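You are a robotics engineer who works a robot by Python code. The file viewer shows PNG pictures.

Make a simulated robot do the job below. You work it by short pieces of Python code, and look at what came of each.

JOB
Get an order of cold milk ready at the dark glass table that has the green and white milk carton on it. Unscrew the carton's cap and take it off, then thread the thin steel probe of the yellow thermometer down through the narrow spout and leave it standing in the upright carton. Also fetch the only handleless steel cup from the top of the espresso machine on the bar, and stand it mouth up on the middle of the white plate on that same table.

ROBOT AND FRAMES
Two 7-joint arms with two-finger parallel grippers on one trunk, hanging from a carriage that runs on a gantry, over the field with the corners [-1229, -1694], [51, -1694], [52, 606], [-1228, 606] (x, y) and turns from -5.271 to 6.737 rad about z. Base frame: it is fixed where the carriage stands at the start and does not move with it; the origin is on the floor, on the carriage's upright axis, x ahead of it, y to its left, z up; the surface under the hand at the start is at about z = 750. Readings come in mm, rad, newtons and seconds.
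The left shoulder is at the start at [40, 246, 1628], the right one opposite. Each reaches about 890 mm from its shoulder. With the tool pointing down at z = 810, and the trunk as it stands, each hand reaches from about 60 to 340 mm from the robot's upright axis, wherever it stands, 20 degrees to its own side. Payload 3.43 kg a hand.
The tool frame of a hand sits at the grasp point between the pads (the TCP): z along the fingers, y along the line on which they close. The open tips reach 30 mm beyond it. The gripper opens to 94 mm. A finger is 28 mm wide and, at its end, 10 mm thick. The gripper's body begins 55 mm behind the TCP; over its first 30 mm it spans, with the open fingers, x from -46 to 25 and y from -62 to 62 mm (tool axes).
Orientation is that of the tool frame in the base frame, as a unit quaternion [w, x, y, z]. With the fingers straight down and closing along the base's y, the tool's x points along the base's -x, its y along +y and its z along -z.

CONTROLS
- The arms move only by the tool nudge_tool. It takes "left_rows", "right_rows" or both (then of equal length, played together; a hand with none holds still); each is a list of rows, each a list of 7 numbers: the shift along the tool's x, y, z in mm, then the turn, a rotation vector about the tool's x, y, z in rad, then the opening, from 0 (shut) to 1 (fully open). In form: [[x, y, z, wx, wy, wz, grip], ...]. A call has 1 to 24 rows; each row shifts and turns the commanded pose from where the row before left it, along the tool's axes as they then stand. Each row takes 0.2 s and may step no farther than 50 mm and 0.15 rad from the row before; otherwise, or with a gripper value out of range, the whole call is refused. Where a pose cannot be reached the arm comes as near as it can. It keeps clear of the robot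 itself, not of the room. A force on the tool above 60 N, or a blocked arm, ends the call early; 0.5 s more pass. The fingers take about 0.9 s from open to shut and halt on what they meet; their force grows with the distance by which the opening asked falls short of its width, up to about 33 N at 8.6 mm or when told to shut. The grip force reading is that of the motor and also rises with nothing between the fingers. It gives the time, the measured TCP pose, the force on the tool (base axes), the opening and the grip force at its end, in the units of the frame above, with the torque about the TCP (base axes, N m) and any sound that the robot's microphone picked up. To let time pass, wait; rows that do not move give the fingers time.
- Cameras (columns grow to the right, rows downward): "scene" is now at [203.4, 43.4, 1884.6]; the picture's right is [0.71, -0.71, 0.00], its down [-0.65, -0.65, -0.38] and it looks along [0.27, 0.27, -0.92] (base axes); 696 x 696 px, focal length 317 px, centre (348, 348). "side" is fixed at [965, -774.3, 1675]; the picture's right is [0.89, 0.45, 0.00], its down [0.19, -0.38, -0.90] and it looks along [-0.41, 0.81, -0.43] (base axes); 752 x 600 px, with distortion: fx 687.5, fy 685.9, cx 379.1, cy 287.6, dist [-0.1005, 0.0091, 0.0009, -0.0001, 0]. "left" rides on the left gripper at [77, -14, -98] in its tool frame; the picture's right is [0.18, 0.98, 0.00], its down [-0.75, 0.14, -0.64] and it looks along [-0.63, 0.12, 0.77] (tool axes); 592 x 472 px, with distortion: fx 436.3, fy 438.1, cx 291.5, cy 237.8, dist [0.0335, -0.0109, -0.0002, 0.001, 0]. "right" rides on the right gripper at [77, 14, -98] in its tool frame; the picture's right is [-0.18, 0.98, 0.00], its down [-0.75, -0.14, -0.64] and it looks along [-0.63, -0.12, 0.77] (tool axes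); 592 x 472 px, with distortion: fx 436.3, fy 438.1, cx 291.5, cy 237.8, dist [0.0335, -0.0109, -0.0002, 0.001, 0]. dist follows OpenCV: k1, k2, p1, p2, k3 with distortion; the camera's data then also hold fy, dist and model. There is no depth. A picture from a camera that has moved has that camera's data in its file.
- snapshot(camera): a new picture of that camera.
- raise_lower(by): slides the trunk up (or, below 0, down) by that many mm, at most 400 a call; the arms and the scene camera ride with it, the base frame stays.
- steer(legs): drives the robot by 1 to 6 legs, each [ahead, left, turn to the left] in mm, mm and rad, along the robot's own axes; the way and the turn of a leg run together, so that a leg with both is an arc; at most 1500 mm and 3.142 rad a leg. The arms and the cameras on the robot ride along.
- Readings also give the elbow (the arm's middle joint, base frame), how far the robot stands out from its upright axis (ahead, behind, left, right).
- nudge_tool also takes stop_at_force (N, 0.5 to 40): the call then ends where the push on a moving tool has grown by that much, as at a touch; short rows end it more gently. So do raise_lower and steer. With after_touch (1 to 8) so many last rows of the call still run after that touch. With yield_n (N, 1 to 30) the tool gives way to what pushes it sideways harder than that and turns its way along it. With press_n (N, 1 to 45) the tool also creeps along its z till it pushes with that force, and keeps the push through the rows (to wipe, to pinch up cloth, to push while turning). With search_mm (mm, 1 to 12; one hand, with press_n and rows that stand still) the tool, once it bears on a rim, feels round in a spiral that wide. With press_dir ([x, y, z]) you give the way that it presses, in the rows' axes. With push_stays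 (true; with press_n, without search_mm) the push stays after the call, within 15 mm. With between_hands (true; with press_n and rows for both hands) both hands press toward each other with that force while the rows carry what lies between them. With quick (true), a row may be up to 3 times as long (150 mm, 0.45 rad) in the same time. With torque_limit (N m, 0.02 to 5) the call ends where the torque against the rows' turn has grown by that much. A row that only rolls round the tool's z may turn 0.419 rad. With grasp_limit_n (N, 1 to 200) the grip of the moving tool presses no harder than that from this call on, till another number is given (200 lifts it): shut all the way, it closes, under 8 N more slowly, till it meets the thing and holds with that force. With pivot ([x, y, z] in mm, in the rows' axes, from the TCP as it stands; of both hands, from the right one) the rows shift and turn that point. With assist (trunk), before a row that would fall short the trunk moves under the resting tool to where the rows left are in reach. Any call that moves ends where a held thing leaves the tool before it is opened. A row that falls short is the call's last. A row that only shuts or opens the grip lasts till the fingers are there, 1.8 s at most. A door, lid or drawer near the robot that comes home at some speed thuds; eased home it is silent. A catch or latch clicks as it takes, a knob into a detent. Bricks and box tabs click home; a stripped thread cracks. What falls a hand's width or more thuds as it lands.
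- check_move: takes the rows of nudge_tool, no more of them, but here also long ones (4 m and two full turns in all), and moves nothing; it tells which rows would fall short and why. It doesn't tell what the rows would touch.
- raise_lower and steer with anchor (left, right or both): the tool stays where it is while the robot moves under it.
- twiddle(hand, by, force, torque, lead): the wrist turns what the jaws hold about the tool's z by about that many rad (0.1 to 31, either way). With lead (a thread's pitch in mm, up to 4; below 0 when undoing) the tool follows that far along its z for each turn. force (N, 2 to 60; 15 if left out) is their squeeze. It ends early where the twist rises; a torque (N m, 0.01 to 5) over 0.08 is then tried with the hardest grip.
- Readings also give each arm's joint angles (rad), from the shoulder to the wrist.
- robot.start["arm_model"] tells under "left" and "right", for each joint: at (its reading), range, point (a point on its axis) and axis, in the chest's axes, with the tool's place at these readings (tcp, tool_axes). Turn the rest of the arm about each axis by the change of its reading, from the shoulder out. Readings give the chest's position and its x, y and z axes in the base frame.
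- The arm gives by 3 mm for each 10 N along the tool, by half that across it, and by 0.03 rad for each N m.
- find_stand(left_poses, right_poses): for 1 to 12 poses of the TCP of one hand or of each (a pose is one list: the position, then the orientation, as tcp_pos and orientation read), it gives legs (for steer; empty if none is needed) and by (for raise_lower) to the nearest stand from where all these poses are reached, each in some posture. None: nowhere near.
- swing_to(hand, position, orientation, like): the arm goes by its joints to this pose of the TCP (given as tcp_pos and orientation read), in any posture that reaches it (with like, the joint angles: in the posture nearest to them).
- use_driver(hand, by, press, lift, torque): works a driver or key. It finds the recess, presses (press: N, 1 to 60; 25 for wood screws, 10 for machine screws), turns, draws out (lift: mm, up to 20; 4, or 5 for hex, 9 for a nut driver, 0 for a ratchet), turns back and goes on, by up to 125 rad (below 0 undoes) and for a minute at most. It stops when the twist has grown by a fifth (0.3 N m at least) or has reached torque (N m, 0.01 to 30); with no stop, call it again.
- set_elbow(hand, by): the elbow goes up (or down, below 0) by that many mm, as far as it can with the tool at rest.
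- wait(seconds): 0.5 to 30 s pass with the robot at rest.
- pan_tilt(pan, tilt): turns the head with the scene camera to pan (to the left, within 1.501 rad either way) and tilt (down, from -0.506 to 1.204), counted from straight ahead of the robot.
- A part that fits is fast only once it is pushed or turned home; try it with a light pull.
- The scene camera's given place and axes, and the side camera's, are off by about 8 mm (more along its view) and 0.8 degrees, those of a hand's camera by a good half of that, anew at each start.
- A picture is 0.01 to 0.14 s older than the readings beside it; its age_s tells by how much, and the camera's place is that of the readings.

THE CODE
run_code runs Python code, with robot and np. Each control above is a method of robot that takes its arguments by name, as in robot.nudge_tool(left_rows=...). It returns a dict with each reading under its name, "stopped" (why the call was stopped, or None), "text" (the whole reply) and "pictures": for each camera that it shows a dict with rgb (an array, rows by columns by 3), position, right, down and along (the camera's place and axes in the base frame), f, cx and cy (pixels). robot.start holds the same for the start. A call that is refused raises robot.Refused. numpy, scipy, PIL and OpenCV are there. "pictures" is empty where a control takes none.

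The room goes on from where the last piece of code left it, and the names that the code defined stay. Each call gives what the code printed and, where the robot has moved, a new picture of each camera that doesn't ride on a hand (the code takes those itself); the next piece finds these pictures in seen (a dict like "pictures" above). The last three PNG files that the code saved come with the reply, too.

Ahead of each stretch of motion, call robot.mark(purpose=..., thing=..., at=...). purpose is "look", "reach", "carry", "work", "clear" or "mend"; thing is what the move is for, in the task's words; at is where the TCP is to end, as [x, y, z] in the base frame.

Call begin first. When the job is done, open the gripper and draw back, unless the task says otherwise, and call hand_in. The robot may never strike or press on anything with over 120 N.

Request:
begin()

```text
The code runs in /workdir/runs/start0.
clock: 0.0
left_tcp_pos: [415.1, 489.8, 1199.3]
left_orientation: [0.0, 0.0, 1.0, 0.0]
left_wrist_force: [-0.2, 0.7, -0.2]
left_torque: [-0.02, 0.0, 0.02]
left_grip_width: 94.0
left_grip_force: 0.1
left_joint angles: [0.133, 0.161, 0.469, 1.703, 0.253, -1.904, -0.726]
left_elbow: [111.0, 310.7, 1304.3]
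right_tcp_pos: [584.2, -11.0, 1273.4]
right_orientation: [0.0, -0.001, 1.0, 0.0]
right_wrist_force: [0.7, -0.1, 0.1]
right_torque: [0.01, 0.0, 0.01]
right_grip_width: 94.1
right_grip_force: 0.0
right_joint angles: [0.663, -0.232, -0.417, 1.173, 0.281, -1.876, 0.199]
right_elbow: [263.8, -156.1, 1390.1]
trunk travel left (down, up): [-781.0, 0.0]
robot x, y, heading: [0.8, 1.9, 0.001]
stands out: [631.0, 94.0, 551.0, 315.0]
chest position: [-0.7, -0.6, 1628.3]
chest axes: [[1.0, 0.0, 0.0], [0.0, 1.0, 0.0], [0.0, 0.0, 1.0]]
head pan, tilt: [0.785, 1.18]
at 0 s; pictures: scene, side
```

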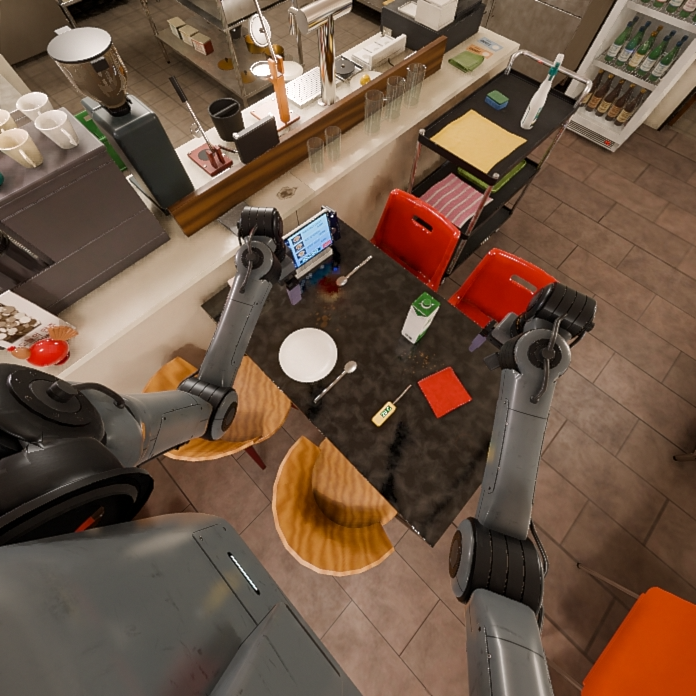

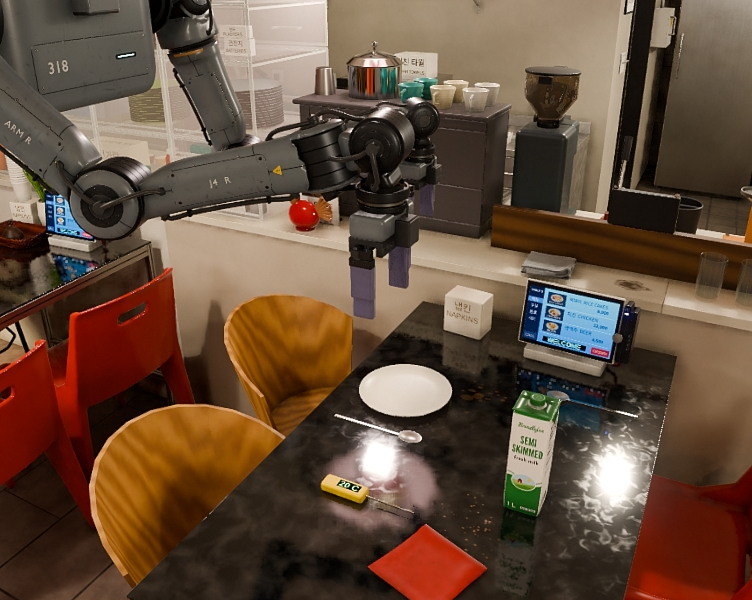

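```python
import numpy as np, cv2, json
from PIL import Image
s=robot.start
print(s.keys())
for k,v in s.items():
    if k not in('pictures','text'): print(k,v)
for c,p in s['pictures'].items():
    print(c,{k:(v if k!='rgb' else v.shape) for k,v in p.items()})
def save(p,name,box=None,sc=1):
    im=p['rgb'] if isinstance(p,dict) else p
    if box: im=im[box[1]:box[3],box[0]:box[2]]
    im=cv2.resize(im,None,fx=sc,fy=sc,interpolation=cv2.INTER_CUBIC)
    Image.fromarray(im).save(name)
save(s['pictures']['scene'],'a.png',(250,250,500,480),4)
save(s['pictures']['side'],'b.png',(290,340,600,600),3.5)
save(s['pictures']['side'],'c.png',(270,20,540,200),4)
```

```text
dict_keys(['stopped', 'text', 'clock', 'left_tcp_pos', 'left_orientation', 'left_wrist_force', 'left_torque', 'left_grip_width', 'left_grip_force', 'left_joint angles', 'left_elbow', 'right_tcp_pos', 'right_orientation', 'right_wrist_force', 'right_torque', 'right_grip_width', 'right_grip_force', 'right_joint angles', 'right_elbow', 'trunk travel left (down, up)', 'robot x, y, heading', 'stands out', 'chest position', 'chest axes', 'head pan, tilt', 'pictures', 'arm_model'])
stopped None
clock 0.0
left_tcp_pos [415.1, 489.8, 1199.3]
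left_orientation [0.0, 0.0, 1.0, 0.0]
left_wrist_force [-0.2, 0.7, -0.2]
left_torque [-0.02, 0.0, 0.02]
left_grip_width 94.0
left_grip_force 0.1
left_joint angles [0.133, 0.161, 0.469, 1.703, 0.253, -1.904, -0.726]
left_elbow [111.0, 310.7, 1304.3]
right_tcp_pos [584.2, -11.0, 1273.4]
right_orientation [0.0, -0.001, 1.0, 0.0]
right_wrist_force [0.7, -0.1, 0.1]
right_torque [0.01, 0.0, 0.01]
right_grip_width 94.1
right_grip_force 0.0
right_joint angles [0.663, -0.232, -0.417, 1.173, 0.281, -1.876, 0.199]
right_elbow [263.8, -156.1, 1390.1]
trunk travel left (down, up) [-781.0, 0.0]
robot x, y, heading [0.8, 1.9, 0.001]
stands out [631.0, 94.0, 551.0, 315.0]
chest position [-0.7, -0.6, 1628.3]
chest axes [[1.0, 0.0, 0.0], [0.0, 1.0, 0.0], [0.0, 0.0, 1.0]]
head pan, tilt [0.785, 1.18]
arm_model {'left': {'at': [0.13247, 0.1604, 0.46862, 1.70257, 0.2522, -1.90346, -0.72623], 'range': [[-1.15192, 2.96706], [-0.40143, 2.56563], [-2.56563, 2.56563], [0.03491, 2.51327], [-1.46608, 1.46608], [-2.00713, 2.00713], [-3.00197, 3.00197]], 'point': [[40.0, 173.2, 0.0], [40.0, 246.2, 0.0], [53.2, 262.4, -99.4], [111.5, 314.2, -325.6], [359.8, 440.2, -265.6], [415.0, 489.2, -240.1], [415.0, 489.2, -295.1]], 'axis': [[0.0, -1.0, 0.0], [0.9912, 0.0, 0.132], [-0.1303, -0.1597, 0.9785], [0.4666, -0.8807, -0.0816], [-0.2442, -0.2169, 0.9452], [0.664, -0.7477, 0.0], [0.0, -0.0001, 1.0]], 'slides': [False, False, False, False, False, False, False], 'tcp': [415.0, 489.2, -430.1], 'tool_axes': [[-1.0, 0.0001, 0.0], [0.0001, 1.0, 0.0001], [0.0, 0.0001, -1.0]]}, 'right': {'at': [0.66253, -0.23195, -0.41713, 1.17373, 0.281, -1.87675, 0.19844], 'range': [[-1.15192, 2.96706], [-0.40143, 2.56563], [-2.56563, 2.56563], [0.03491, 2.51327], [-1.46608, 1.46608], [-2.00713, 2.00713], [-3.00197, 3.00197]], 'point':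 [[40.0, -173.2, 0.0], [40.0, -246.2, 0.0], [100.8, -222.8, -78.0], [263.6, -156.0, -240.1], [511.5, -26.1, -188.0], [584.6, -11.4, -164.4], [584.6, -11.4, -219.4]], 'axis': [[0.0, -1.0, 0.0], [-0.7884, 0.0, -0.6151], [0.5986, 0.2298, -0.7673], [0.4487, -0.8898, 0.0835], [0.2954, 0.0594, -0.9535], [0.1971, -0.9804, 0.0], [0.0001, 0.0, -1.0]], 'slides': [False, False, False, False, False, False, False], 'tcp': [584.6, -11.4, -354.4], 'tool_axes': [[-1.0, 0.0, -0.0001], [0.0, 1.0, 0.0], [0.0001, 0.0, -1.0]]}}
scene {'position': array([ 203.4,   43.4, 1884.6]), 'right': array([ 0.7069, -0.7073,  0.    ]), 'down': array([-0.6538, -0.6534, -0.3815]), 'along': array([ 0.2699,  0.2697, -0.9243]), 'f': 317.0, 'cx': 348.0, 'cy': 348.0, 'age_s': 0.042, 'rgb': (696, 696, 3)}
right {'position': array([ 507.1,    3. , 1369.6]), 'right': array([ 1.841e-01,  9.829e-01, -5.000e-04]), 'down': array([ 0.7527, -0.1406,  0.6432]), 'along': array([ 0.6322, -0.1189, -0.7657]), 'f': 436.3, 'cx': 291.5, 'cy': 237.8, 'fy': 438.1, 'dist': array([ 0.0335, -0.0109, -0.0002,  0.001 ,  0.    ]), 'model': 'radial', 'age_s': 0.049, 'rgb': (472, 592, 3)}
left {'position': array([ 337.1,  474.8, 1297.1]), 'right': array([-0.1838,  0.9829, -0.    ]), 'down': array([0.754 , 0.141 , 0.6416]), 'along': array([ 0.6307,  0.1179, -0.7671]), 'f': 436.3, 'cx': 291.5, 'cy': 237.8, 'fy': 438.1, 'dist': array([ 0.0335, -0.0109, -0.0002,  0.001 ,  0.    ]), 'model': 'radial', 'age_s': 0.045, 'rgb': (472, 592, 3)}
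side {'position': array([ 965. , -774.3, 1675. ]), 'right': array([0.8925, 0.4511, 0.    ]), 'down': array([ 0.1938, -0.3834, -0.903 ]), 'along': array([-0.4073,  0.8059, -0.4296]), 'f': 687.5, 'cx': 379.1, 'cy': 287.6, 'fy': 685.9, 'dist': array([-1.005e-01,  9.100e-03,  9.000e-04, -1.000e-04,  0.000e+00]), 'model': 'radial', 'age_s': 0.112, 'rgb': (600, 752, 3)}
at 0 s; pictures: a.png, b.png, c.png
```

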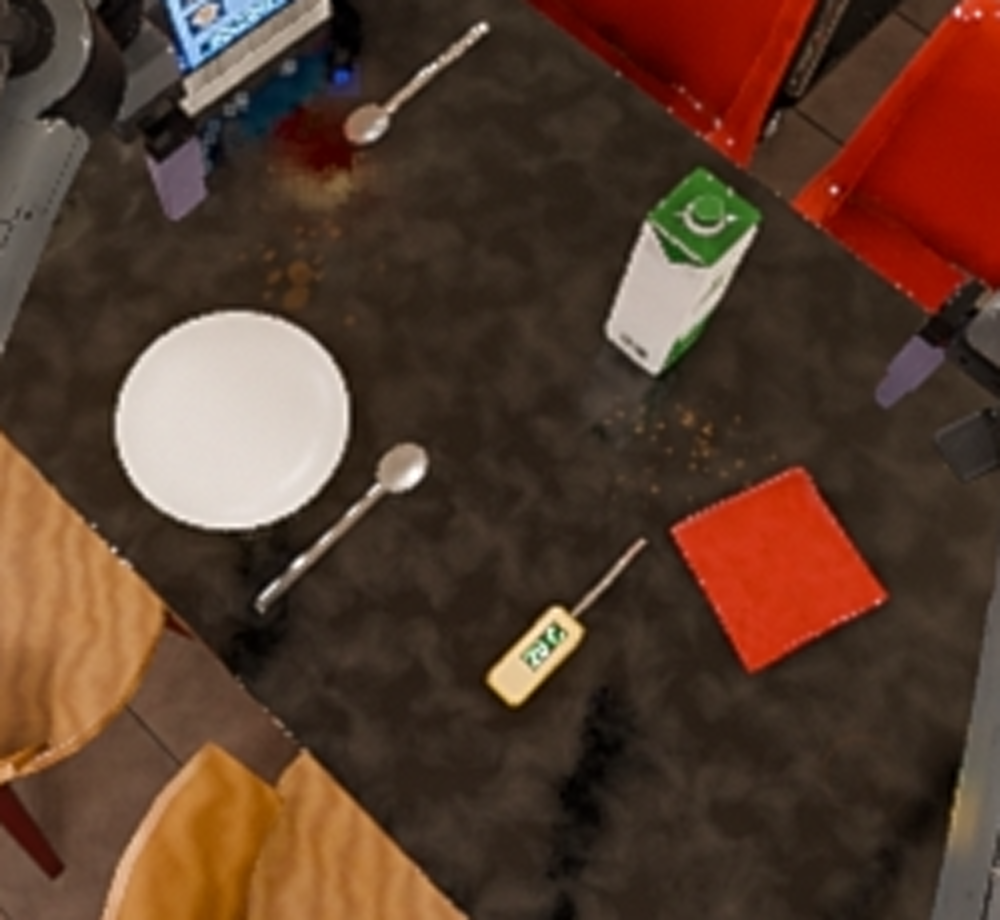

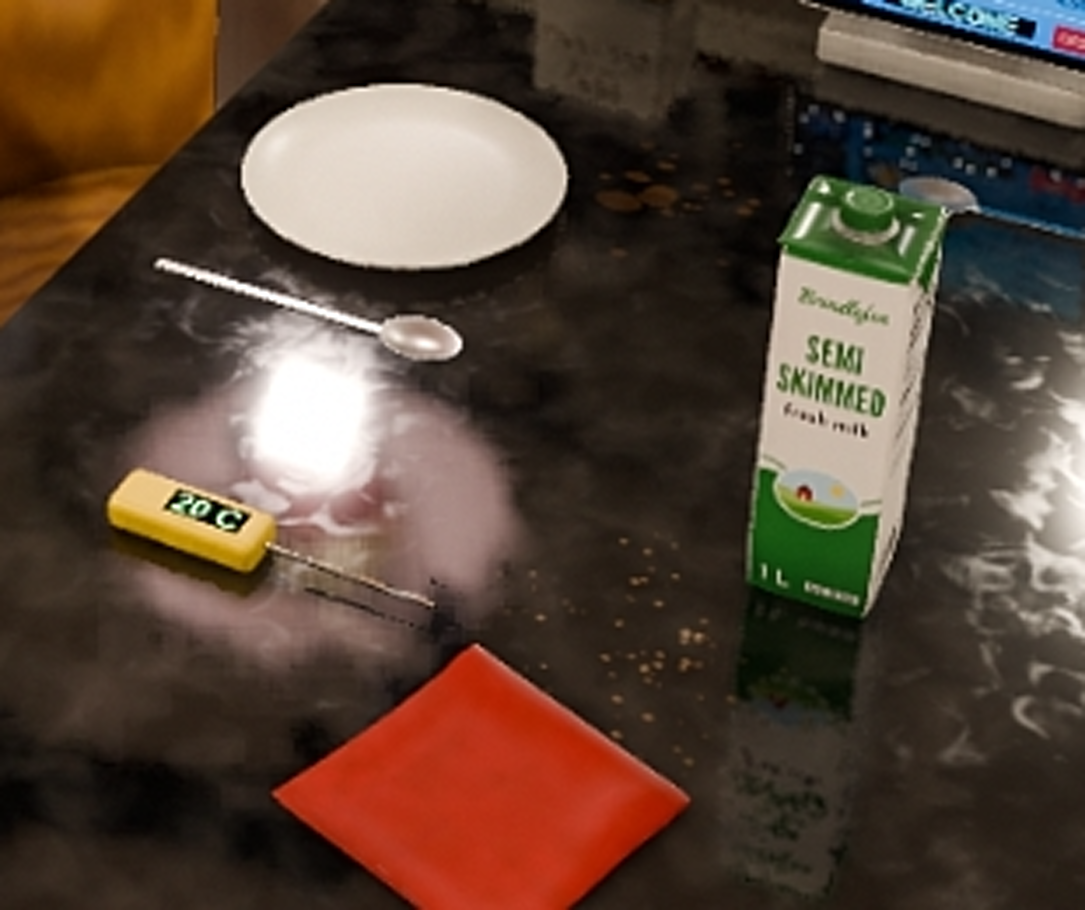

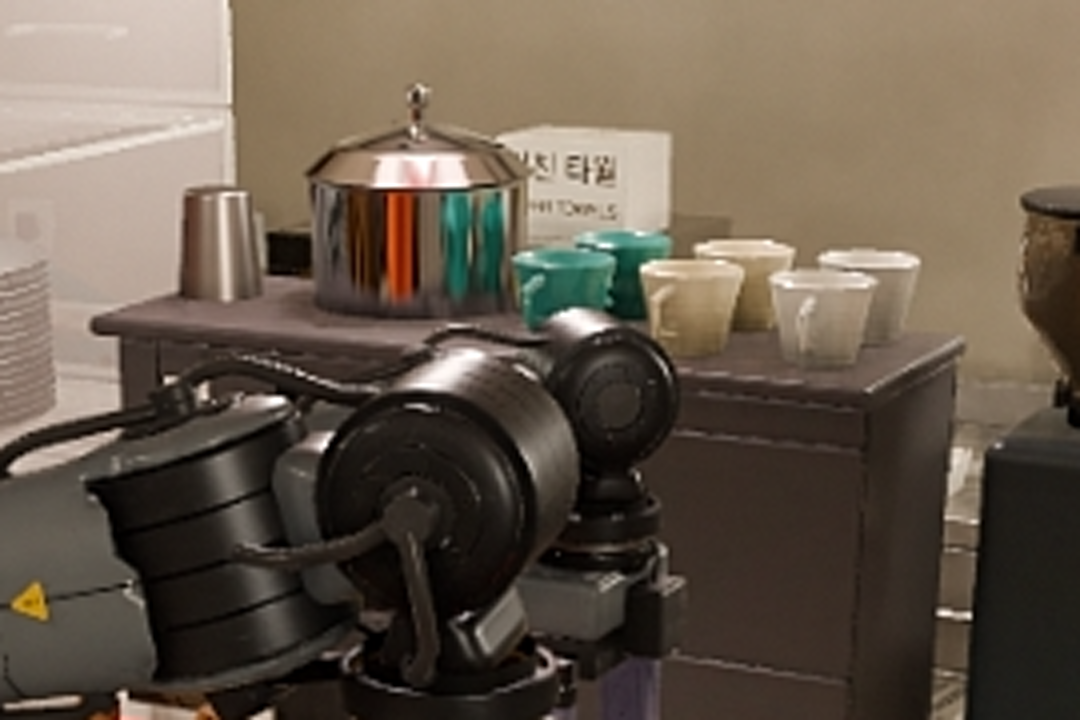

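```python
from scipy.spatial.transform import Rotation as Rot
np.set_printoptions(precision=3,suppress=True,linewidth=150)
def KD(p):
    K=np.array([[p['f'],0,p['cx']],[0,p.get('fy',p['f']),p['cy']],[0,0,1.]])
    d=np.array(p.get('dist',np.zeros(5)),float)
    return K,d
def camR(p): return np.array([p['right'],p['down'],p['along']]).T
def ray(p,uv):
    K,d=KD(p)
    n=cv2.undistortPoints(np.array(uv,float).reshape(1,1,2),K,d).ravel()
    v=camR(p)@np.array([n[0],n[1],1.]); return np.array(p['position'],float),v/np.linalg.norm(v)
def atz(p,uv,z):
    o,v=ray(p,uv); return o+v*(z-o[2])/v[2]
def proj(p,X):
    K,d=KD(p); X=np.atleast_2d(np.array(X,float))
    Xc=(X-p['position'])@camR(p)
    uv,_=cv2.projectPoints(Xc.reshape(-1,1,3),np.zeros(3),np.zeros(3),K,d)
    return uv.reshape(-1,2).squeeze()
def tri(obs):
    A=np.zeros((3,3));b=np.zeros(3);rs=[]
    for p,uv in obs:
        o,v=ray(p,uv);M=np.eye(3)-np.outer(v,v);A+=M;b+=M@o;rs.append((o,v))
    X=np.linalg.solve(A,b)
    return X,[round(float(np.linalg.norm(np.cross(X-o,v))),1) for o,v in rs]
P0=s['pictures']
sc=lambda x,y:(250+(x+.5)/4-.5,250+(y+.5)/4-.5)
sd=lambda x,y:(290+(x+.5)/3.5-.5,340+(y+.5)/3.5-.5)
print('cap',tri([(P0['scene'],sc(708,208)),(P0['side'],sd(868,197))]))
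print('probe tip',tri([(P0['scene'],sc(645,540)),(P0['side'],sd(435,605))]))
print('probe root',tri([(P0['scene'],sc(574,614)),(P0['side'],sd(268,545))]))
print('plate',tri([(P0['scene'],sc(232,419)),(P0['side'],sd(405,175))]))
print('napkin c',tri([(P0['scene'],sc(671,530)),(P0['side'],sd(475,645))]))
print('napkin c2',tri([(P0['scene'],sc(802,467)),(P0['side'],sd(689,800))]))
print('napkin c3',tri([(P0['scene'],sc(752,672)),(P0['side'],sd(274,795))]))
print('carton bottom',tri([(P0['scene'],sc(655,376)),(P0['side'],sd(748,583))]))
print('carton top corners')
for a,b in [((710,266),(780,242)),((761,216),(912,281)),((703,168),(946,207)),((649,217),(816,176))]:
    print(tri([(P0['scene'],sc(*a)),(P0['side'],sd(*b))]))
save(P0['left'],'a.png',None,1.6);save(P0['right'],'b.png',None,1.6)
```

```text
cap (array([762.163, 239.886, 989.621]), [1.4, 1.4])
probe tip (array([591.829, 106.099, 760.828]), [0.2, 0.2])
probe root (array([493.629, 105.668, 763.023]), [0.7, 0.7])
plate (array([406.362, 462.955, 761.655]), [2.6, 2.6])
napkin c (array([619.11 ,  95.99 , 752.927]), [0.6, 0.6])
napkin c2 (array([753.762,  48.148, 751.648]), [0.0, 0.0])
napkin c3 (array([570.985, -38.919, 751.06 ]), [1.0, 1.0])
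carton bottom (array([730.692, 208.842, 746.526]), [1.5, 1.5])
carton top corners
(array([729.413, 206.519, 974.257]), [0.2, 0.2])
(array([796.537, 206.876, 971.944]), [0.3, 0.3])
(array([796.826, 270.039, 975.867]), [0.6, 0.6])
(array([729.019, 271.143, 974.52 ]), [0.2, 0.2])
at 0 s; pictures: a.png, b.png
```

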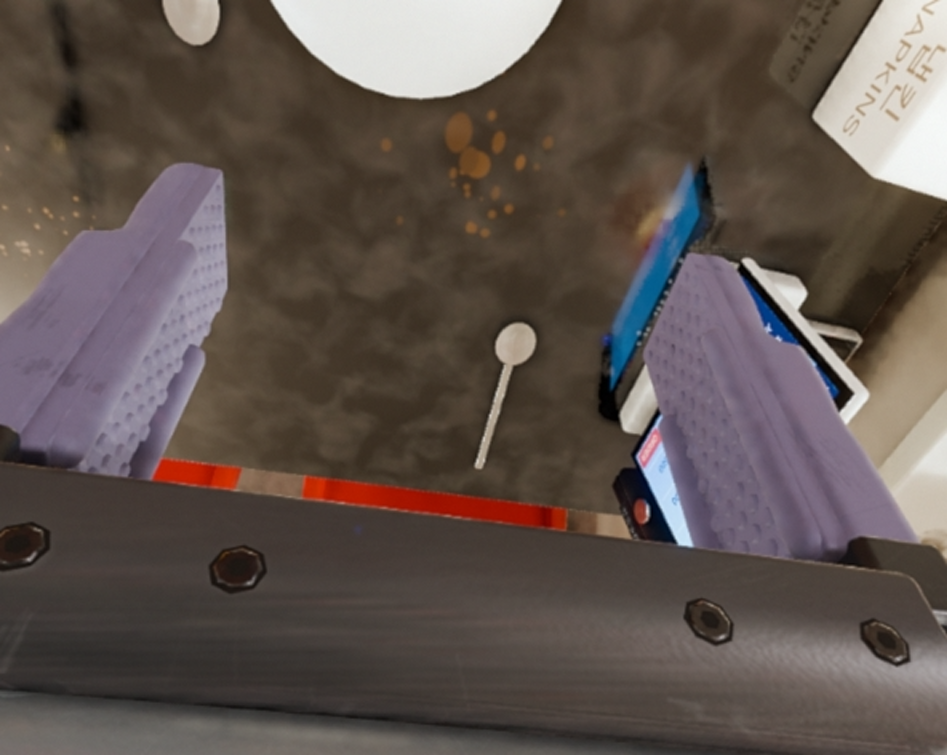

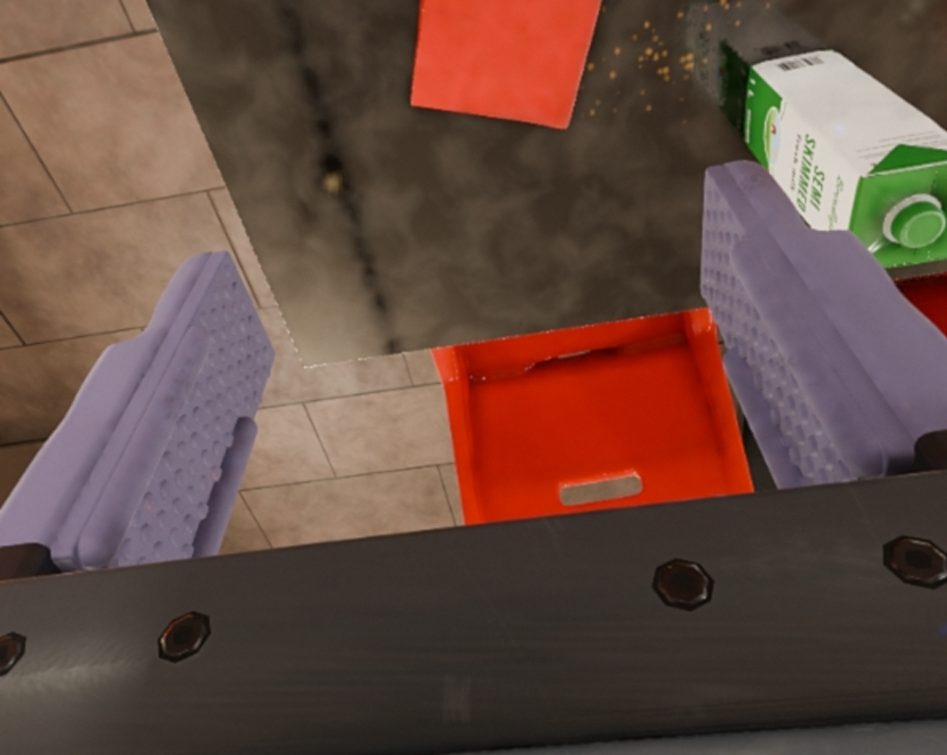

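```python
save(P0['scene'],'a.png',(0,0,300,400),3)
save(P0['side'],'b.png',(0,0,380,330),3)
save(P0['side'],'c.png',(380,40,752,400),3)
sd2=lambda x,y:(270+(x+.5)/4-.5,20+(y+.5)/4-.5)
print(proj(P0['side'],[[0,0,1628],[0,0,1450],[0,0,1400],[40,-246,1628],[263.8,-156.1,1390.1],[584.2,-11,1273.4],[584.2,-58,1243.4],[584.2,36,1243.4]]))
```

```text
[[ 53.881   8.126]
 [ 71.663 119.609]
 [ 76.615 148.911]
 [-79.934  23.385]
 [120.155 201.594]
 [382.353 284.833]
 [366.561 318.467]
 [396.856 291.236]]
at 0 s; pictures: a.png, b.png, c.png
```

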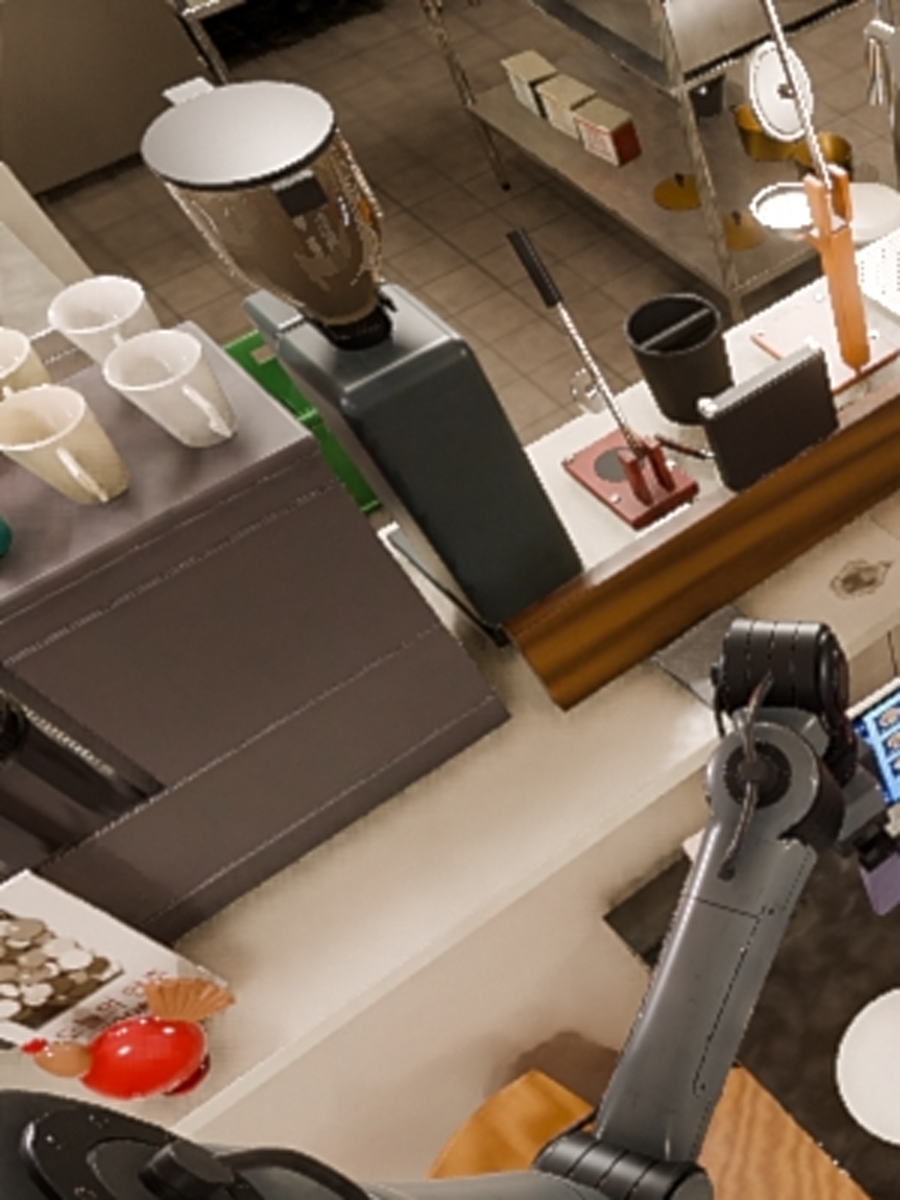

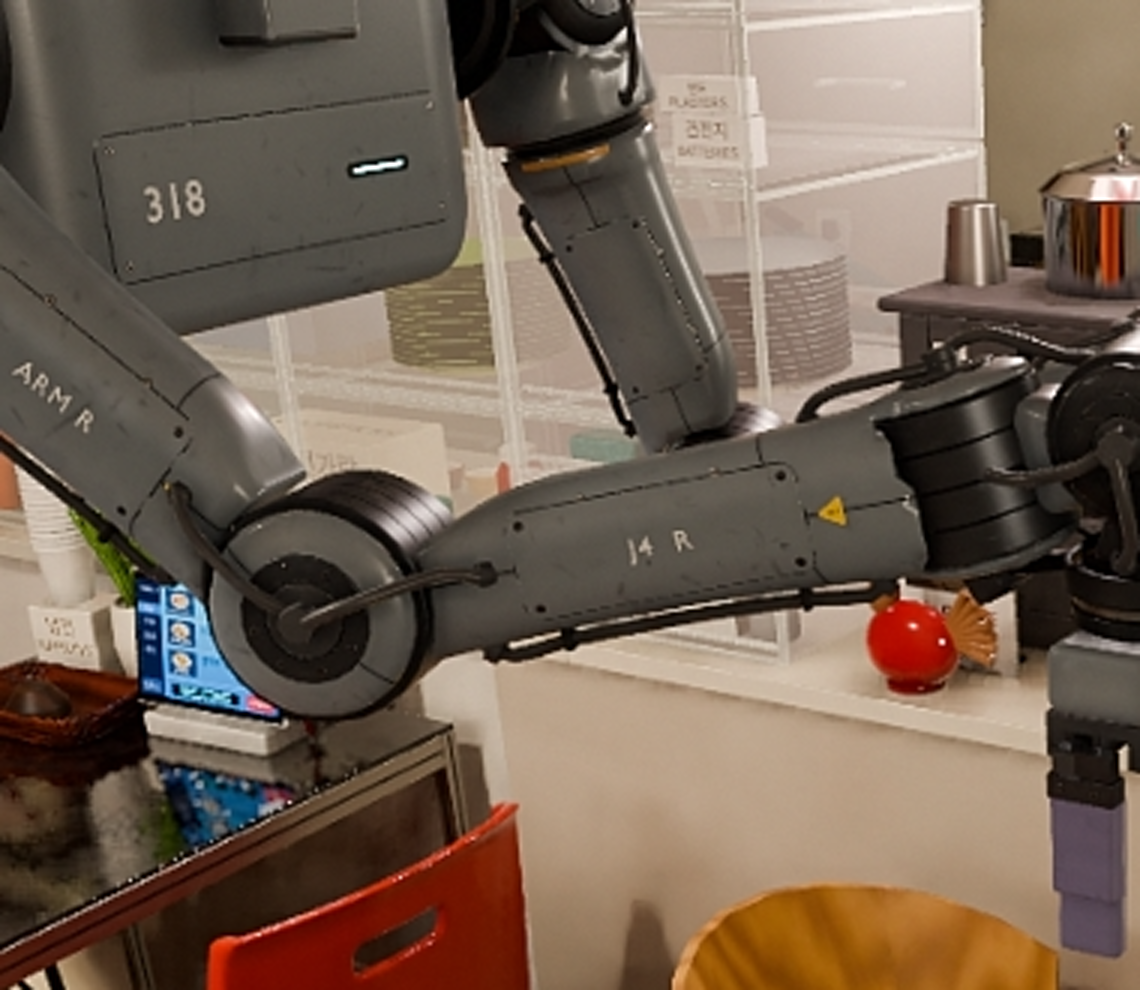

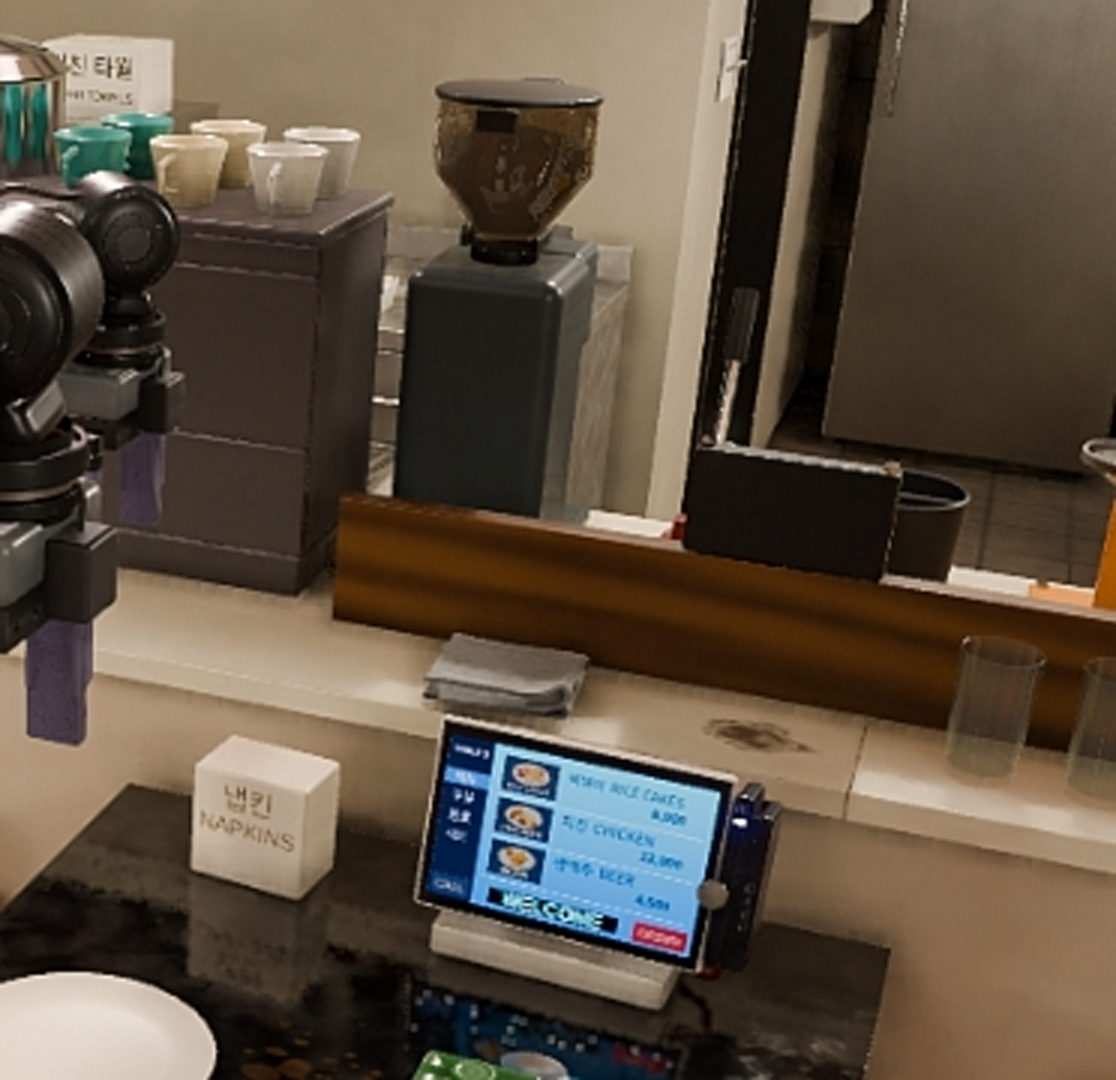

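```python
def zz(x0,y0,k): return lambda x,y:(x0+(x+.5)/k-.5,y0+(y+.5)/k-.5)
A=zz(0,0,3);B=zz(0,0,3);C=zz(380,40,3)
S0,D0=P0['scene'],P0['side']
m1=tri([(S0,A(315,440)),(D0,C(320,235))]);print('mach top front right',m1)
print('mach top back right',tri([(S0,A(190,322)),(D0,C(392,195))]))
print('mach bottom front right',tri([(S0,A(510,715)),(D0,C(297,597))]))
print('table corner',tri([(S0,A(603,917)),(D0,C(130,783))]))
zt=m1[0][2]
print('mach front left',atz(D0,B(878,300),zt),'cup base',atz(D0,B(975,280),zt))
print('tablet top',tri([(S0,(327,208)),(D0,C(737,777))]))
print('trunk bottom')
o,v=ray(D0,B(440,278));print(o+v*(90-o[0])/v[0])
for uv in [(272,500),(300,560),(340,575),(380,560)]: print('chair',atz(S0,uv,780))
for uv in [(90,490),(130,420),(180,404),(230,410)]: print('chair side',atz(D0,uv,780))
AM=s['arm_model']
def fk(h,q):
    m=AM[h];R=np.eye(3);t=np.zeros(3);pts=[]
    for i in range(7):
        p=np.array(m['point'][i]);a=np.array(m['axis'][i]);a=a/np.linalg.norm(a)
        pts.append(R@p+t)
        Ri=Rot.from_rotvec(a*(q[i]-m['at'][i])).as_matrix()
        t=R@(p-Ri@p)+t;R=R@Ri
    return R@np.array(m['tcp'])+t,R@np.array(m['tool_axes']).T,np.array(pts)
for h in('left','right'): print(fk(h,np.zeros(7)))
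```

```text
mach top front right (array([ 335.4  , 1162.677, 1266.103]), [2.8, 2.8])
mach top back right (array([ 332.759, 1415.749, 1265.256]), [1.5, 1.5])
mach bottom front right (array([ 330.176, 1178.963,  880.652]), [1.6, 1.6])
table corner (array([243.807, 940.769, 746.665]), [3.0, 3.0])
mach front left [-342.811 1170.383 1266.103] cup base [-312.807 1330.146 1266.103]
tablet top (array([834.464, 789.341, 953.504]), [0.5, 0.5])
trunk bottom
[  90.      88.588 1485.812]
chair [ -9.166 169.072 780.   ]
chair [-53.571 -12.957 780.   ]
chair [   4.046 -122.953  780.   ]
chair [ 113.507 -180.13   780.   ]
chair side [  30.51  -144.351  780.   ]
chair side [-64.866  58.321 780.   ]
chair side [ -8.024 156.812 780.   ]
chair side [106.911 190.997 780.   ]
(array([  39.95,  246.14, -889.99]), array([[-1., -0., -0.],
       [-0.,  1.,  0.],
       [ 0.,  0., -1.]]), array([[  40.   ,  173.2  ,    0.   ],
       [  40.   ,  246.2  ,    0.   ],
       [  39.955,  246.177, -101.573],
       [  71.223,  246.137, -338.788],
       [  39.963,  246.137, -621.899],
       [  39.955,  246.128, -699.99 ],
       [  39.951,  246.133, -754.99 ]]))
(array([  39.964, -246.264, -889.989]), array([[-1., -0., -0.],
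       [-0.,  1., -0.],
       [ 0., -0., -1.]]), array([[  40.   , -173.2  ,    0.   ],
       [  40.   , -246.2  ,    0.   ],
       [  39.958, -246.161, -101.628],
       [  71.265, -246.24 , -338.825],
       [  39.973, -246.242, -621.78 ],
       [  40.003, -246.245, -699.989],
       [  39.991, -246.25 , -754.989]]))
at 0 s; pictures: none, as the robot has not moved
```

```python
from scipy.optimize import least_squares
def Rz(a): return Rot.from_rotvec([0,0,a]).as_matrix()
def rod(a,th):
    K=np.array([[0,-a[2],a[1]],[a[2],0,-a[0]],[-a[1],a[0],0]]);return np.eye(3)+np.sin(th)*K+(1-np.cos(th))*K@K
MM={h:dict(p=np.array(AM[h]['point']),a=np.array([np.array(a)/np.linalg.norm(a) for a in AM[h]['axis']]),at=np.array(AM[h]['at']),r=np.array(AM[h]['range']),tcp=np.array(AM[h]['tcp']),T=np.array(AM[h]['tool_axes']).T) for h in AM}
def fk(h,q,jac=False):
    m=MM[h];R=np.eye(3);t=np.zeros(3);pts=[];ax=[]
    for i in range(7):
        p=m['p'][i];pts.append(R@p+t);ax.append(R@m['a'][i])
        Ri=rod(m['a'][i],q[i]-m['at'][i]);t=R@(p-Ri@p)+t;R=R@Ri
    P=R@m['tcp']+t;pts=np.array(pts);ax=np.array(ax)
    if jac: return P,R@m['T'],pts,np.vstack([np.cross(ax,P-pts).T,ax.T])
    return P,R@m['T'],pts
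def ik(h,P,R,stand,q0=None,n=60,k=0.15):
    x,y,th,z=stand;Rb=Rz(th);Pc=Rb.T@(np.array(P,float)-[x,y,z]);Rc=Rb.T@R
    m=MM[h];q=np.array(m['at'] if q0 is None else q0,float);lo,hi=m['r'].T
    for it in range(n):
        p,r,pts,J=fk(h,q,True);J=J.copy();J[:3]/=300
        e=np.r_[(Pc-p)/300,Rot.from_matrix(Rc@r.T).as_rotvec()]
        Ji=J.T@np.linalg.inv(J@J.T+1e-3*np.eye(6))
        g=np.exp(-(q-lo)/0.25)-np.exp(-(hi-q)/0.25)
        nv=np.linalg.svd(J)[2][-1]
        dq=Ji@e+(nv*(nv@g)*k if it<n-8 else 0)
        dq*=min(1,0.4/np.abs(dq).max()) if np.abs(dq).max()>0 else 1
        q=np.clip(q+dq,lo,hi)
    p,r,pts=fk(h,q)
    err=np.linalg.norm(Pc-p)+300*np.linalg.norm(Rot.from_matrix(Rc@r.T).as_rotvec())
    return q,err,min((q-lo).min(),(hi-q).min()),pts@Rb.T+[x,y,z]
def ori(yaw,down,roll=0):
    # tool z heading yaw, pitched down by 'down' (deg); camera side under/behind at roll 0
    b=np.radians(down);z=np.array([np.cos(b),0,-np.sin(b)]);x=np.array([-np.sin(b),0,-np.cos(b)]);y=np.array([0,1.,0])
    return Rz(np.radians(yaw))@np.array([x,y,z]).T@Rz(np.radians(roll))
import time;t0=time.time()
res=[]
for opt in 'AB':
  hc,hh=('right','left') if opt=='A' else ('left','right')
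  for y in (50,125,200,275):
    for th in ((0,10,20,30) if opt=='A' else (0,-10,-20)):
      for z in (1200,1260,1320):
        st=(48,y,np.radians(th),z)
        r=[ik(hc,[763,239,1010],ori(0,90),st),ik(hh,[755,239,915],ori(0,20),st),ik('right',[440,106,780],ori(0,58),st)]
        res.append((min(a[2] if a[1]<2 else -1 for a in r),opt,y,th,z,[round(a[2],2) if a[1]<2 else -1 for a in r]))
res.sort(reverse=True)
for r in res[:30]: print(r)
print(time.time()-t0)
```

```text
(np.float64(0.2077576130748755), 'A', 125, 20, 1260, [np.float64(0.21), np.float64(0.25), np.float64(0.46)])
(np.float64(0.20411036919685466), 'B', 125, 0, 1260, [np.float64(0.21), np.float64(0.2), np.float64(0.6)])
(np.float64(0.19160408705067256), 'B', 275, -10, 1320, [np.float64(0.19), np.float64(0.26), np.float64(0.72)])
(np.float64(0.18810381956065333), 'A', 200, 10, 1320, [np.float64(0.19), np.float64(0.2), np.float64(0.63)])
(np.float64(0.17948845813502504), 'B', 275, -10, 1260, [np.float64(0.18), np.float64(0.35), np.float64(0.55)])
(np.float64(0.17850167114134463), 'A', 200, 10, 1260, [np.float64(0.18), np.float64(0.29), np.float64(0.44)])
(np.float64(0.1661737209973444), 'A', 200, 10, 1200, [np.float64(0.17), np.float64(0.35), np.float64(0.28)])
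(np.float64(0.15969321563116812), 'B', 275, -10, 1200, [np.float64(0.16), np.float64(0.4), np.float64(0.41)])
(np.float64(0.15345181597333712), 'B', 125, 0, 1200, [np.float64(0.15), np.float64(0.27), np.float64(0.44)])
(np.float64(0.14522307102769388), 'A', 50, 30, 1260, [np.float64(0.19), np.float64(0.15), np.float64(0.39)])
(np.float64(0.1402959390901674), 'A', 125, 20, 1320, [np.float64(0.25), np.float64(0.14), np.float64(0.66)])
(np.float64(0.1275170887158681), 'A', 275, 10, 1260, [np.float64(0.13), np.float64(0.16), np.float64(0.37)])
(np.float64(0.12388175799156875), 'B', 200, -10, 1260, [np.float64(0.12), np.float64(0.18), np.float64(0.64)])
(np.float64(0.10364201010445706), 'A', 125, 20, 1200, [np.float64(0.1), np.float64(0.3), np.float64(0.3)])
(np.float64(0.08258860524012523), 'A', 50, 30, 1200, [np.float64(0.08), np.float64(0.22), np.float64(0.26)])
(np.float64(0.08076070014019321), 'B', 125, 0, 1320, [np.float64(0.23), np.float64(0.08), np.float64(0.73)])
(np.float64(0.06019708498944598), 'A', 200, 20, 1260, [np.float64(0.06), np.float64(0.12), np.float64(0.36)])
(np.float64(0.05701861331291058), 'B', 200, -10, 1320, [np.float64(0.25), np.float64(0.06), np.float64(0.71)])
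(np.float64(0.05484533288521165), 'B', 275, -20, 1260, [np.float64(0.05), np.float64(0.13), np.float64(0.64)])
(np.float64(0.025252163666416028), 'A', 125, 30, 1260, [np.float64(0.03), np.float64(0.03), np.float64(0.37)])
(np.float64(0.02418657128171353), 'A', 275, 10, 1200, [np.float64(0.02), np.float64(0.23), np.float64(0.21)])
(np.float64(0.01950068282141415), 'B', 200, -10, 1200, [np.float64(0.02), np.float64(0.25), np.float64(0.49)])
(np.float64(0.004252672945136204), 'B', 50, 0, 1200, [np.float64(0.09), np.float64(0.0), np.float64(0.39)])
(np.float64(0.0033452414124504615), 'A', 275, 10, 1320, [np.float64(0.25), np.float64(0.0), np.float64(0.55)])
(-1, 'B', 275, 0, 1320, [-1, np.float64(0.47), np.float64(0.63)])
(-1, 'B', 275, 0, 1260, [-1, np.float64(0.54), np.float64(0.46)])
(-1, 'B', 275, 0, 1200, [-1, np.float64(0.59), np.float64(0.3)])
(-1, 'B', 275, -20, 1320, [np.float64(0.18), -1, np.float64(0.62)])
(-1, 'B', 275, -20, 1200, [-1, np.float64(0.2), np.float64(0.52)])
(-1, 'B', 200, 0, 1320, [-1, np.float64(0.31), np.float64(0.71)])
3.472644090652466
at 0 s; pictures: none, as the robot has not moved
```

```python
for st in [(48,160,np.radians(15),1280),(48,125,np.radians(20),1270),(48,200,np.radians(10),1290)]:
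    print(st)
    for nm,h,P,R in [('cap','right',[763,239,1010],ori(0,90)),('capup','right',[763,239,1070],ori(0,90)),('hold','left',[755,239,905],ori(0,20)),('hold','left',[755,239,890],ori(0,25)),('prehold','left',[655,239,935],ori(0,25)),('pick','right',[440,106,780],ori(0,58)),('capdown','right',[640,150,780],ori(0,90)),('capdown','right',[690,130,780],ori(0,90))]:
        q,e,m,pts=ik(h,P,R,st);print(' ',nm,q,round(e,1),round(m,2),pts[3].round())
    for psi in (45,60,75,90,110,130):
        for zt_ in (1150,1030):
          best=None
          for q7 in (-2,2):
            q,e,m,pts=ik('right',[763,239,zt_],ori(psi,32,180),st,q0=[1.0,0.2,0,1.2,0,-1.2,q7],n=100)
            if best is None or (e<2 and (best[1]>2 or m>best[2])): best=(q,e,m,pts)
          q,e,m,pts=best
          print('  ins',psi,zt_,q,round(e,1),round(m,2),pts[3].round())
```

```text
(48, 160, np.float64(0.2617993877991494), 1280)
  cap [ 1.157 -0.191 -0.1    0.56   0.098 -1.726  0.38 ] 0.0 0.21 [ 439.   80. 1175.]
  capup [ 1.219 -0.195 -0.122  0.611  0.183 -1.841  0.309] 0.0 0.17 [ 444.   83. 1195.]
  hold [ 0.678 -0.163 -0.953  0.87   0.385 -0.436  0.509] 0.0 0.24 [ 257.  388. 1034.]
  hold [ 0.703 -0.167 -0.956  0.838  0.318 -0.503  0.557] 0.0 0.23 [ 263.  388. 1040.]
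  prehold [ 0.452  0.015 -0.97   1.46   0.521 -0.767  0.282] 0.0 0.42 [187. 431. 983.]
  pick [ 0.336  0.705 -1.413  2.     0.653 -1.373  1.045] 0.0 0.51 [ 294. -232. 1019.]
  capdown [ 0.444 -0.077 -0.18   1.156  0.24  -1.607  0.218] 0.0 0.32 [309.   8. 989.]
  capdown [ 0.593 -0.065 -0.084  0.931  0.148 -1.526  0.22 ] 0.0 0.34 [ 351.   12. 1017.]
  ins 45 1150 [ 0.996  0.421 -0.551  1.483 -1.017 -0.667 -1.906] 0.0 0.45 [ 452. -114. 1131.]
  ins 45 1030 [ 0.814  0.462 -0.675  1.447 -0.687 -0.568 -2.117] 0.0 0.78 [ 420. -133. 1084.]
  ins 60 1150 [ 1.182  0.561 -0.836  1.374 -0.97  -0.219 -1.931] 0.0 0.5 [ 467. -149. 1186.]
  ins 60 1030 [ 0.935  0.511 -0.77   1.307 -0.811 -0.237 -2.182] 0.0 0.66 [ 439. -142. 1116.]
  ins 75 1150 [ 1.379  0.587 -1.129  1.197 -0.925  0.207 -2.04 ] 0.0 0.54 [ 478. -150. 1237.]
  ins 75 1030 [ 1.159  0.542 -1.081  1.112 -0.822  0.181 -2.233] 0.0 0.64 [ 465. -140. 1172.]
  ins 90 1150 [ 1.594  0.507 -1.521  0.954 -0.837  0.686 -2.141] 0.0 0.63 [ 487. -119. 1289.]
  ins 90 1030 [ 1.427  0.471 -1.608  0.883 -0.647  0.701 -2.189] 0.0 0.81 [ 485. -108. 1233.]
  ins 110 1150 [ 1.406 -0.071  1.174  0.285 -0.684 -1.839  2.077] 0.0 0.17 [ 478.   15. 1236.]
  ins 110 1030 [ 1.273 -0.093  1.011  0.292 -0.039 -1.699  1.36 ] 0.0 0.26 [ 468.   23. 1196.]
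  ins 130 1150 [ 1.436 -0.193  1.389  0.435 -0.142 -2.007 -3.002] 596.3 0.0 [ 466.   53. 1240.]
  ins 130 1030 [ 1.268 -0.191  1.284  0.435 -0.138 -2.007 -3.002] 657.9 0.0 [ 456.   51. 1188.]
(48, 125, np.float64(0.3490658503988659), 1270)
  cap [ 1.135 -0.153 -0.115  0.636  0.195 -1.779  0.345] 0.0 0.23 [ 448.   67. 1157.]
  capup [ 1.206 -0.151 -0.137  0.671  0.242 -1.888  0.308] 0.0 0.12 [ 455.   70. 1180.]
  hold [ 0.717 -0.181 -0.965  0.842  0.298 -0.412  0.537] 0.0 0.22 [ 246.  367. 1034.]
  hold [ 0.743 -0.19  -0.967  0.803  0.23  -0.474  0.581] 0.0 0.21 [ 252.  366. 1040.]
  prehold [ 0.473  0.009 -0.945  1.459  0.387 -0.762  0.321] 0.0 0.41 [169. 407. 976.]
  pick [ 0.449  0.715 -1.513  2.025  0.552 -1.474  1.285] 0.0 0.49 [ 352. -238. 1022.]
  capdown [ 0.426 -0.056 -0.177  1.214  0.303 -1.646  0.231] 0.0 0.35 [319. -12. 975.]
  capdown [ 0.557 -0.045 -0.074  1.017  0.223 -1.576  0.213] 0.0 0.36 [357.  -6. 999.]
  ins 45 1150 [ 0.959  0.412 -0.451  1.516 -1.062 -0.766 -1.891] 0.0 0.4 [ 470. -115. 1112.]
  ins 45 1030 [ 0.776  0.481 -0.604  1.497 -0.693 -0.648 -2.098] 0.0 0.77 [ 438. -145. 1068.]
  ins 60 1150 [ 1.163  0.605 -0.791  1.426 -0.986 -0.284 -1.875] 0.0 0.48 [ 489. -162. 1175.]
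  ins 60 1030 [ 0.883  0.539 -0.677  1.371 -0.828 -0.324 -2.157] 0.0 0.64 [ 456. -155. 1098.]
  ins 75 1150 [ 1.354  0.648 -1.071  1.266 -0.936  0.133 -1.988] 0.0 0.53 [ 498. -168. 1223.]
  ins 75 1030 [ 1.094  0.594 -0.958  1.191 -0.853  0.078 -2.213] 0.0 0.61 [ 482. -158. 1151.]
  ins 90 1150 [ 1.564  0.59  -1.423  1.036 -0.879  0.58  -2.118] 0.0 0.59 [ 506. -143. 1273.]
  ins 90 1030 [ 1.373  0.559 -1.445  0.967 -0.743  0.57  -2.225] 0.0 0.72 [ 503. -134. 1214.]
  ins 110 1150 [ 1.355 -0.242  1.149  0.717 -0.366 -1.99   1.808] 0.0 0.02 [ 462.   71. 1211.]
  ins 110 1030 [ 1.226 -0.066  1.128  0.373 -0.607 -1.734  1.888] 0.0 0.27 [ 477.   13. 1168.]
  ins 130 1150 [ 1.471  0.1    1.36   0.035 -0.277 -1.888 -3.002] 535.6 0.0 [ 505.  -39. 1243.]
  ins 130 1030 [ 1.324  0.093  1.251  0.035 -0.279 -1.859 -3.002] 598.9 0.0 [ 498.  -38. 1198.]
(48, 200, np.float64(0.17453292519943295), 1290)
  cap [ 1.193 -0.217 -0.084  0.463 -0.016 -1.665  0.423] 0.0 0.18 [ 431.   94. 1197.]
  capup [ 1.236 -0.227 -0.101  0.548  0.097 -1.793  0.326] 0.0 0.17 [ 433.   98. 1211.]
  hold [ 0.658 -0.162 -0.955  0.861  0.475 -0.451  0.502] 0.0 0.24 [ 271.  408. 1040.]
  hold [ 0.683 -0.162 -0.964  0.833  0.407 -0.523  0.556] 0.0 0.24 [ 277.  409. 1045.]
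  prehold [ 0.451  0.01  -1.012  1.435  0.656 -0.771  0.263] 0.0 0.41 [209. 455. 992.]
  pick [ 0.091  0.65  -1.127  1.978  0.658 -1.238  0.75 ] 0.0 0.54 [ 201. -208. 1006.]
  capdown [ 0.466 -0.091 -0.177  1.092  0.171 -1.566  0.202] 0.0 0.31 [ 300.   31. 1003.]
  capdown [ 0.638 -0.077 -0.091  0.829  0.071 -1.47   0.222] 0.0 0.32 [ 348.   32. 1037.]
  ins 45 1150 [ 1.028  0.424 -0.633  1.444 -0.982 -0.566 -1.934] 0.0 0.48 [ 431. -107. 1148.]
  ins 45 1030 [ 0.852  0.447 -0.741  1.391 -0.686 -0.479 -2.139] 0.0 0.78 [ 400. -117. 1100.]
  ins 60 1150 [ 1.208  0.526 -0.891  1.315 -0.954 -0.137 -1.985] 0.0 0.51 [ 444. -131. 1200.]
  ins 60 1030 [ 0.992  0.487 -0.869  1.235 -0.795 -0.135 -2.206] 0.0 0.67 [ 421. -124. 1137.]
  ins 75 1150 [ 1.414  0.53  -1.204  1.118 -0.91   0.303 -2.091] 0.0 0.56 [ 456. -126. 1253.]
  ins 75 1030 [ 1.23   0.49  -1.226  1.024 -0.778  0.309 -2.241] 0.0 0.69 [ 447. -115. 1195.]
  ins 90 1150 [ 1.384  0.052  0.653  0.144 -1.389 -1.182 -3.002] 105.5 0.0 [ 467.  -13. 1252.]
  ins 90 1030 [ 1.116 -0.187  1.063  0.535 -0.963 -1.562  2.317] 0.0 0.21 [ 429.   54. 1155.]
  ins 110 1150 [ 1.419 -0.119  1.05   0.289 -0.223 -1.831  1.629] 0.0 0.18 [ 461.   36. 1254.]
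  ins 110 1030 [ 1.244 -0.094  1.043  0.256 -0.305 -1.72  -3.002] 536.8 0.0 [ 451.   26. 1196.]
  ins 130 1150 [ 1.445 -0.243  1.462  0.458 -0.073 -2.007 -3.002] 639.8 0.0 [ 450.   73. 1251.]
  ins 130 1030 [ 1.301 -0.027  1.331  0.035 -0.188 -1.872 -3.002] 665.3 0.0 [ 458.    1. 1206.]
at 0 s; pictures: none, as the robot has not moved
```

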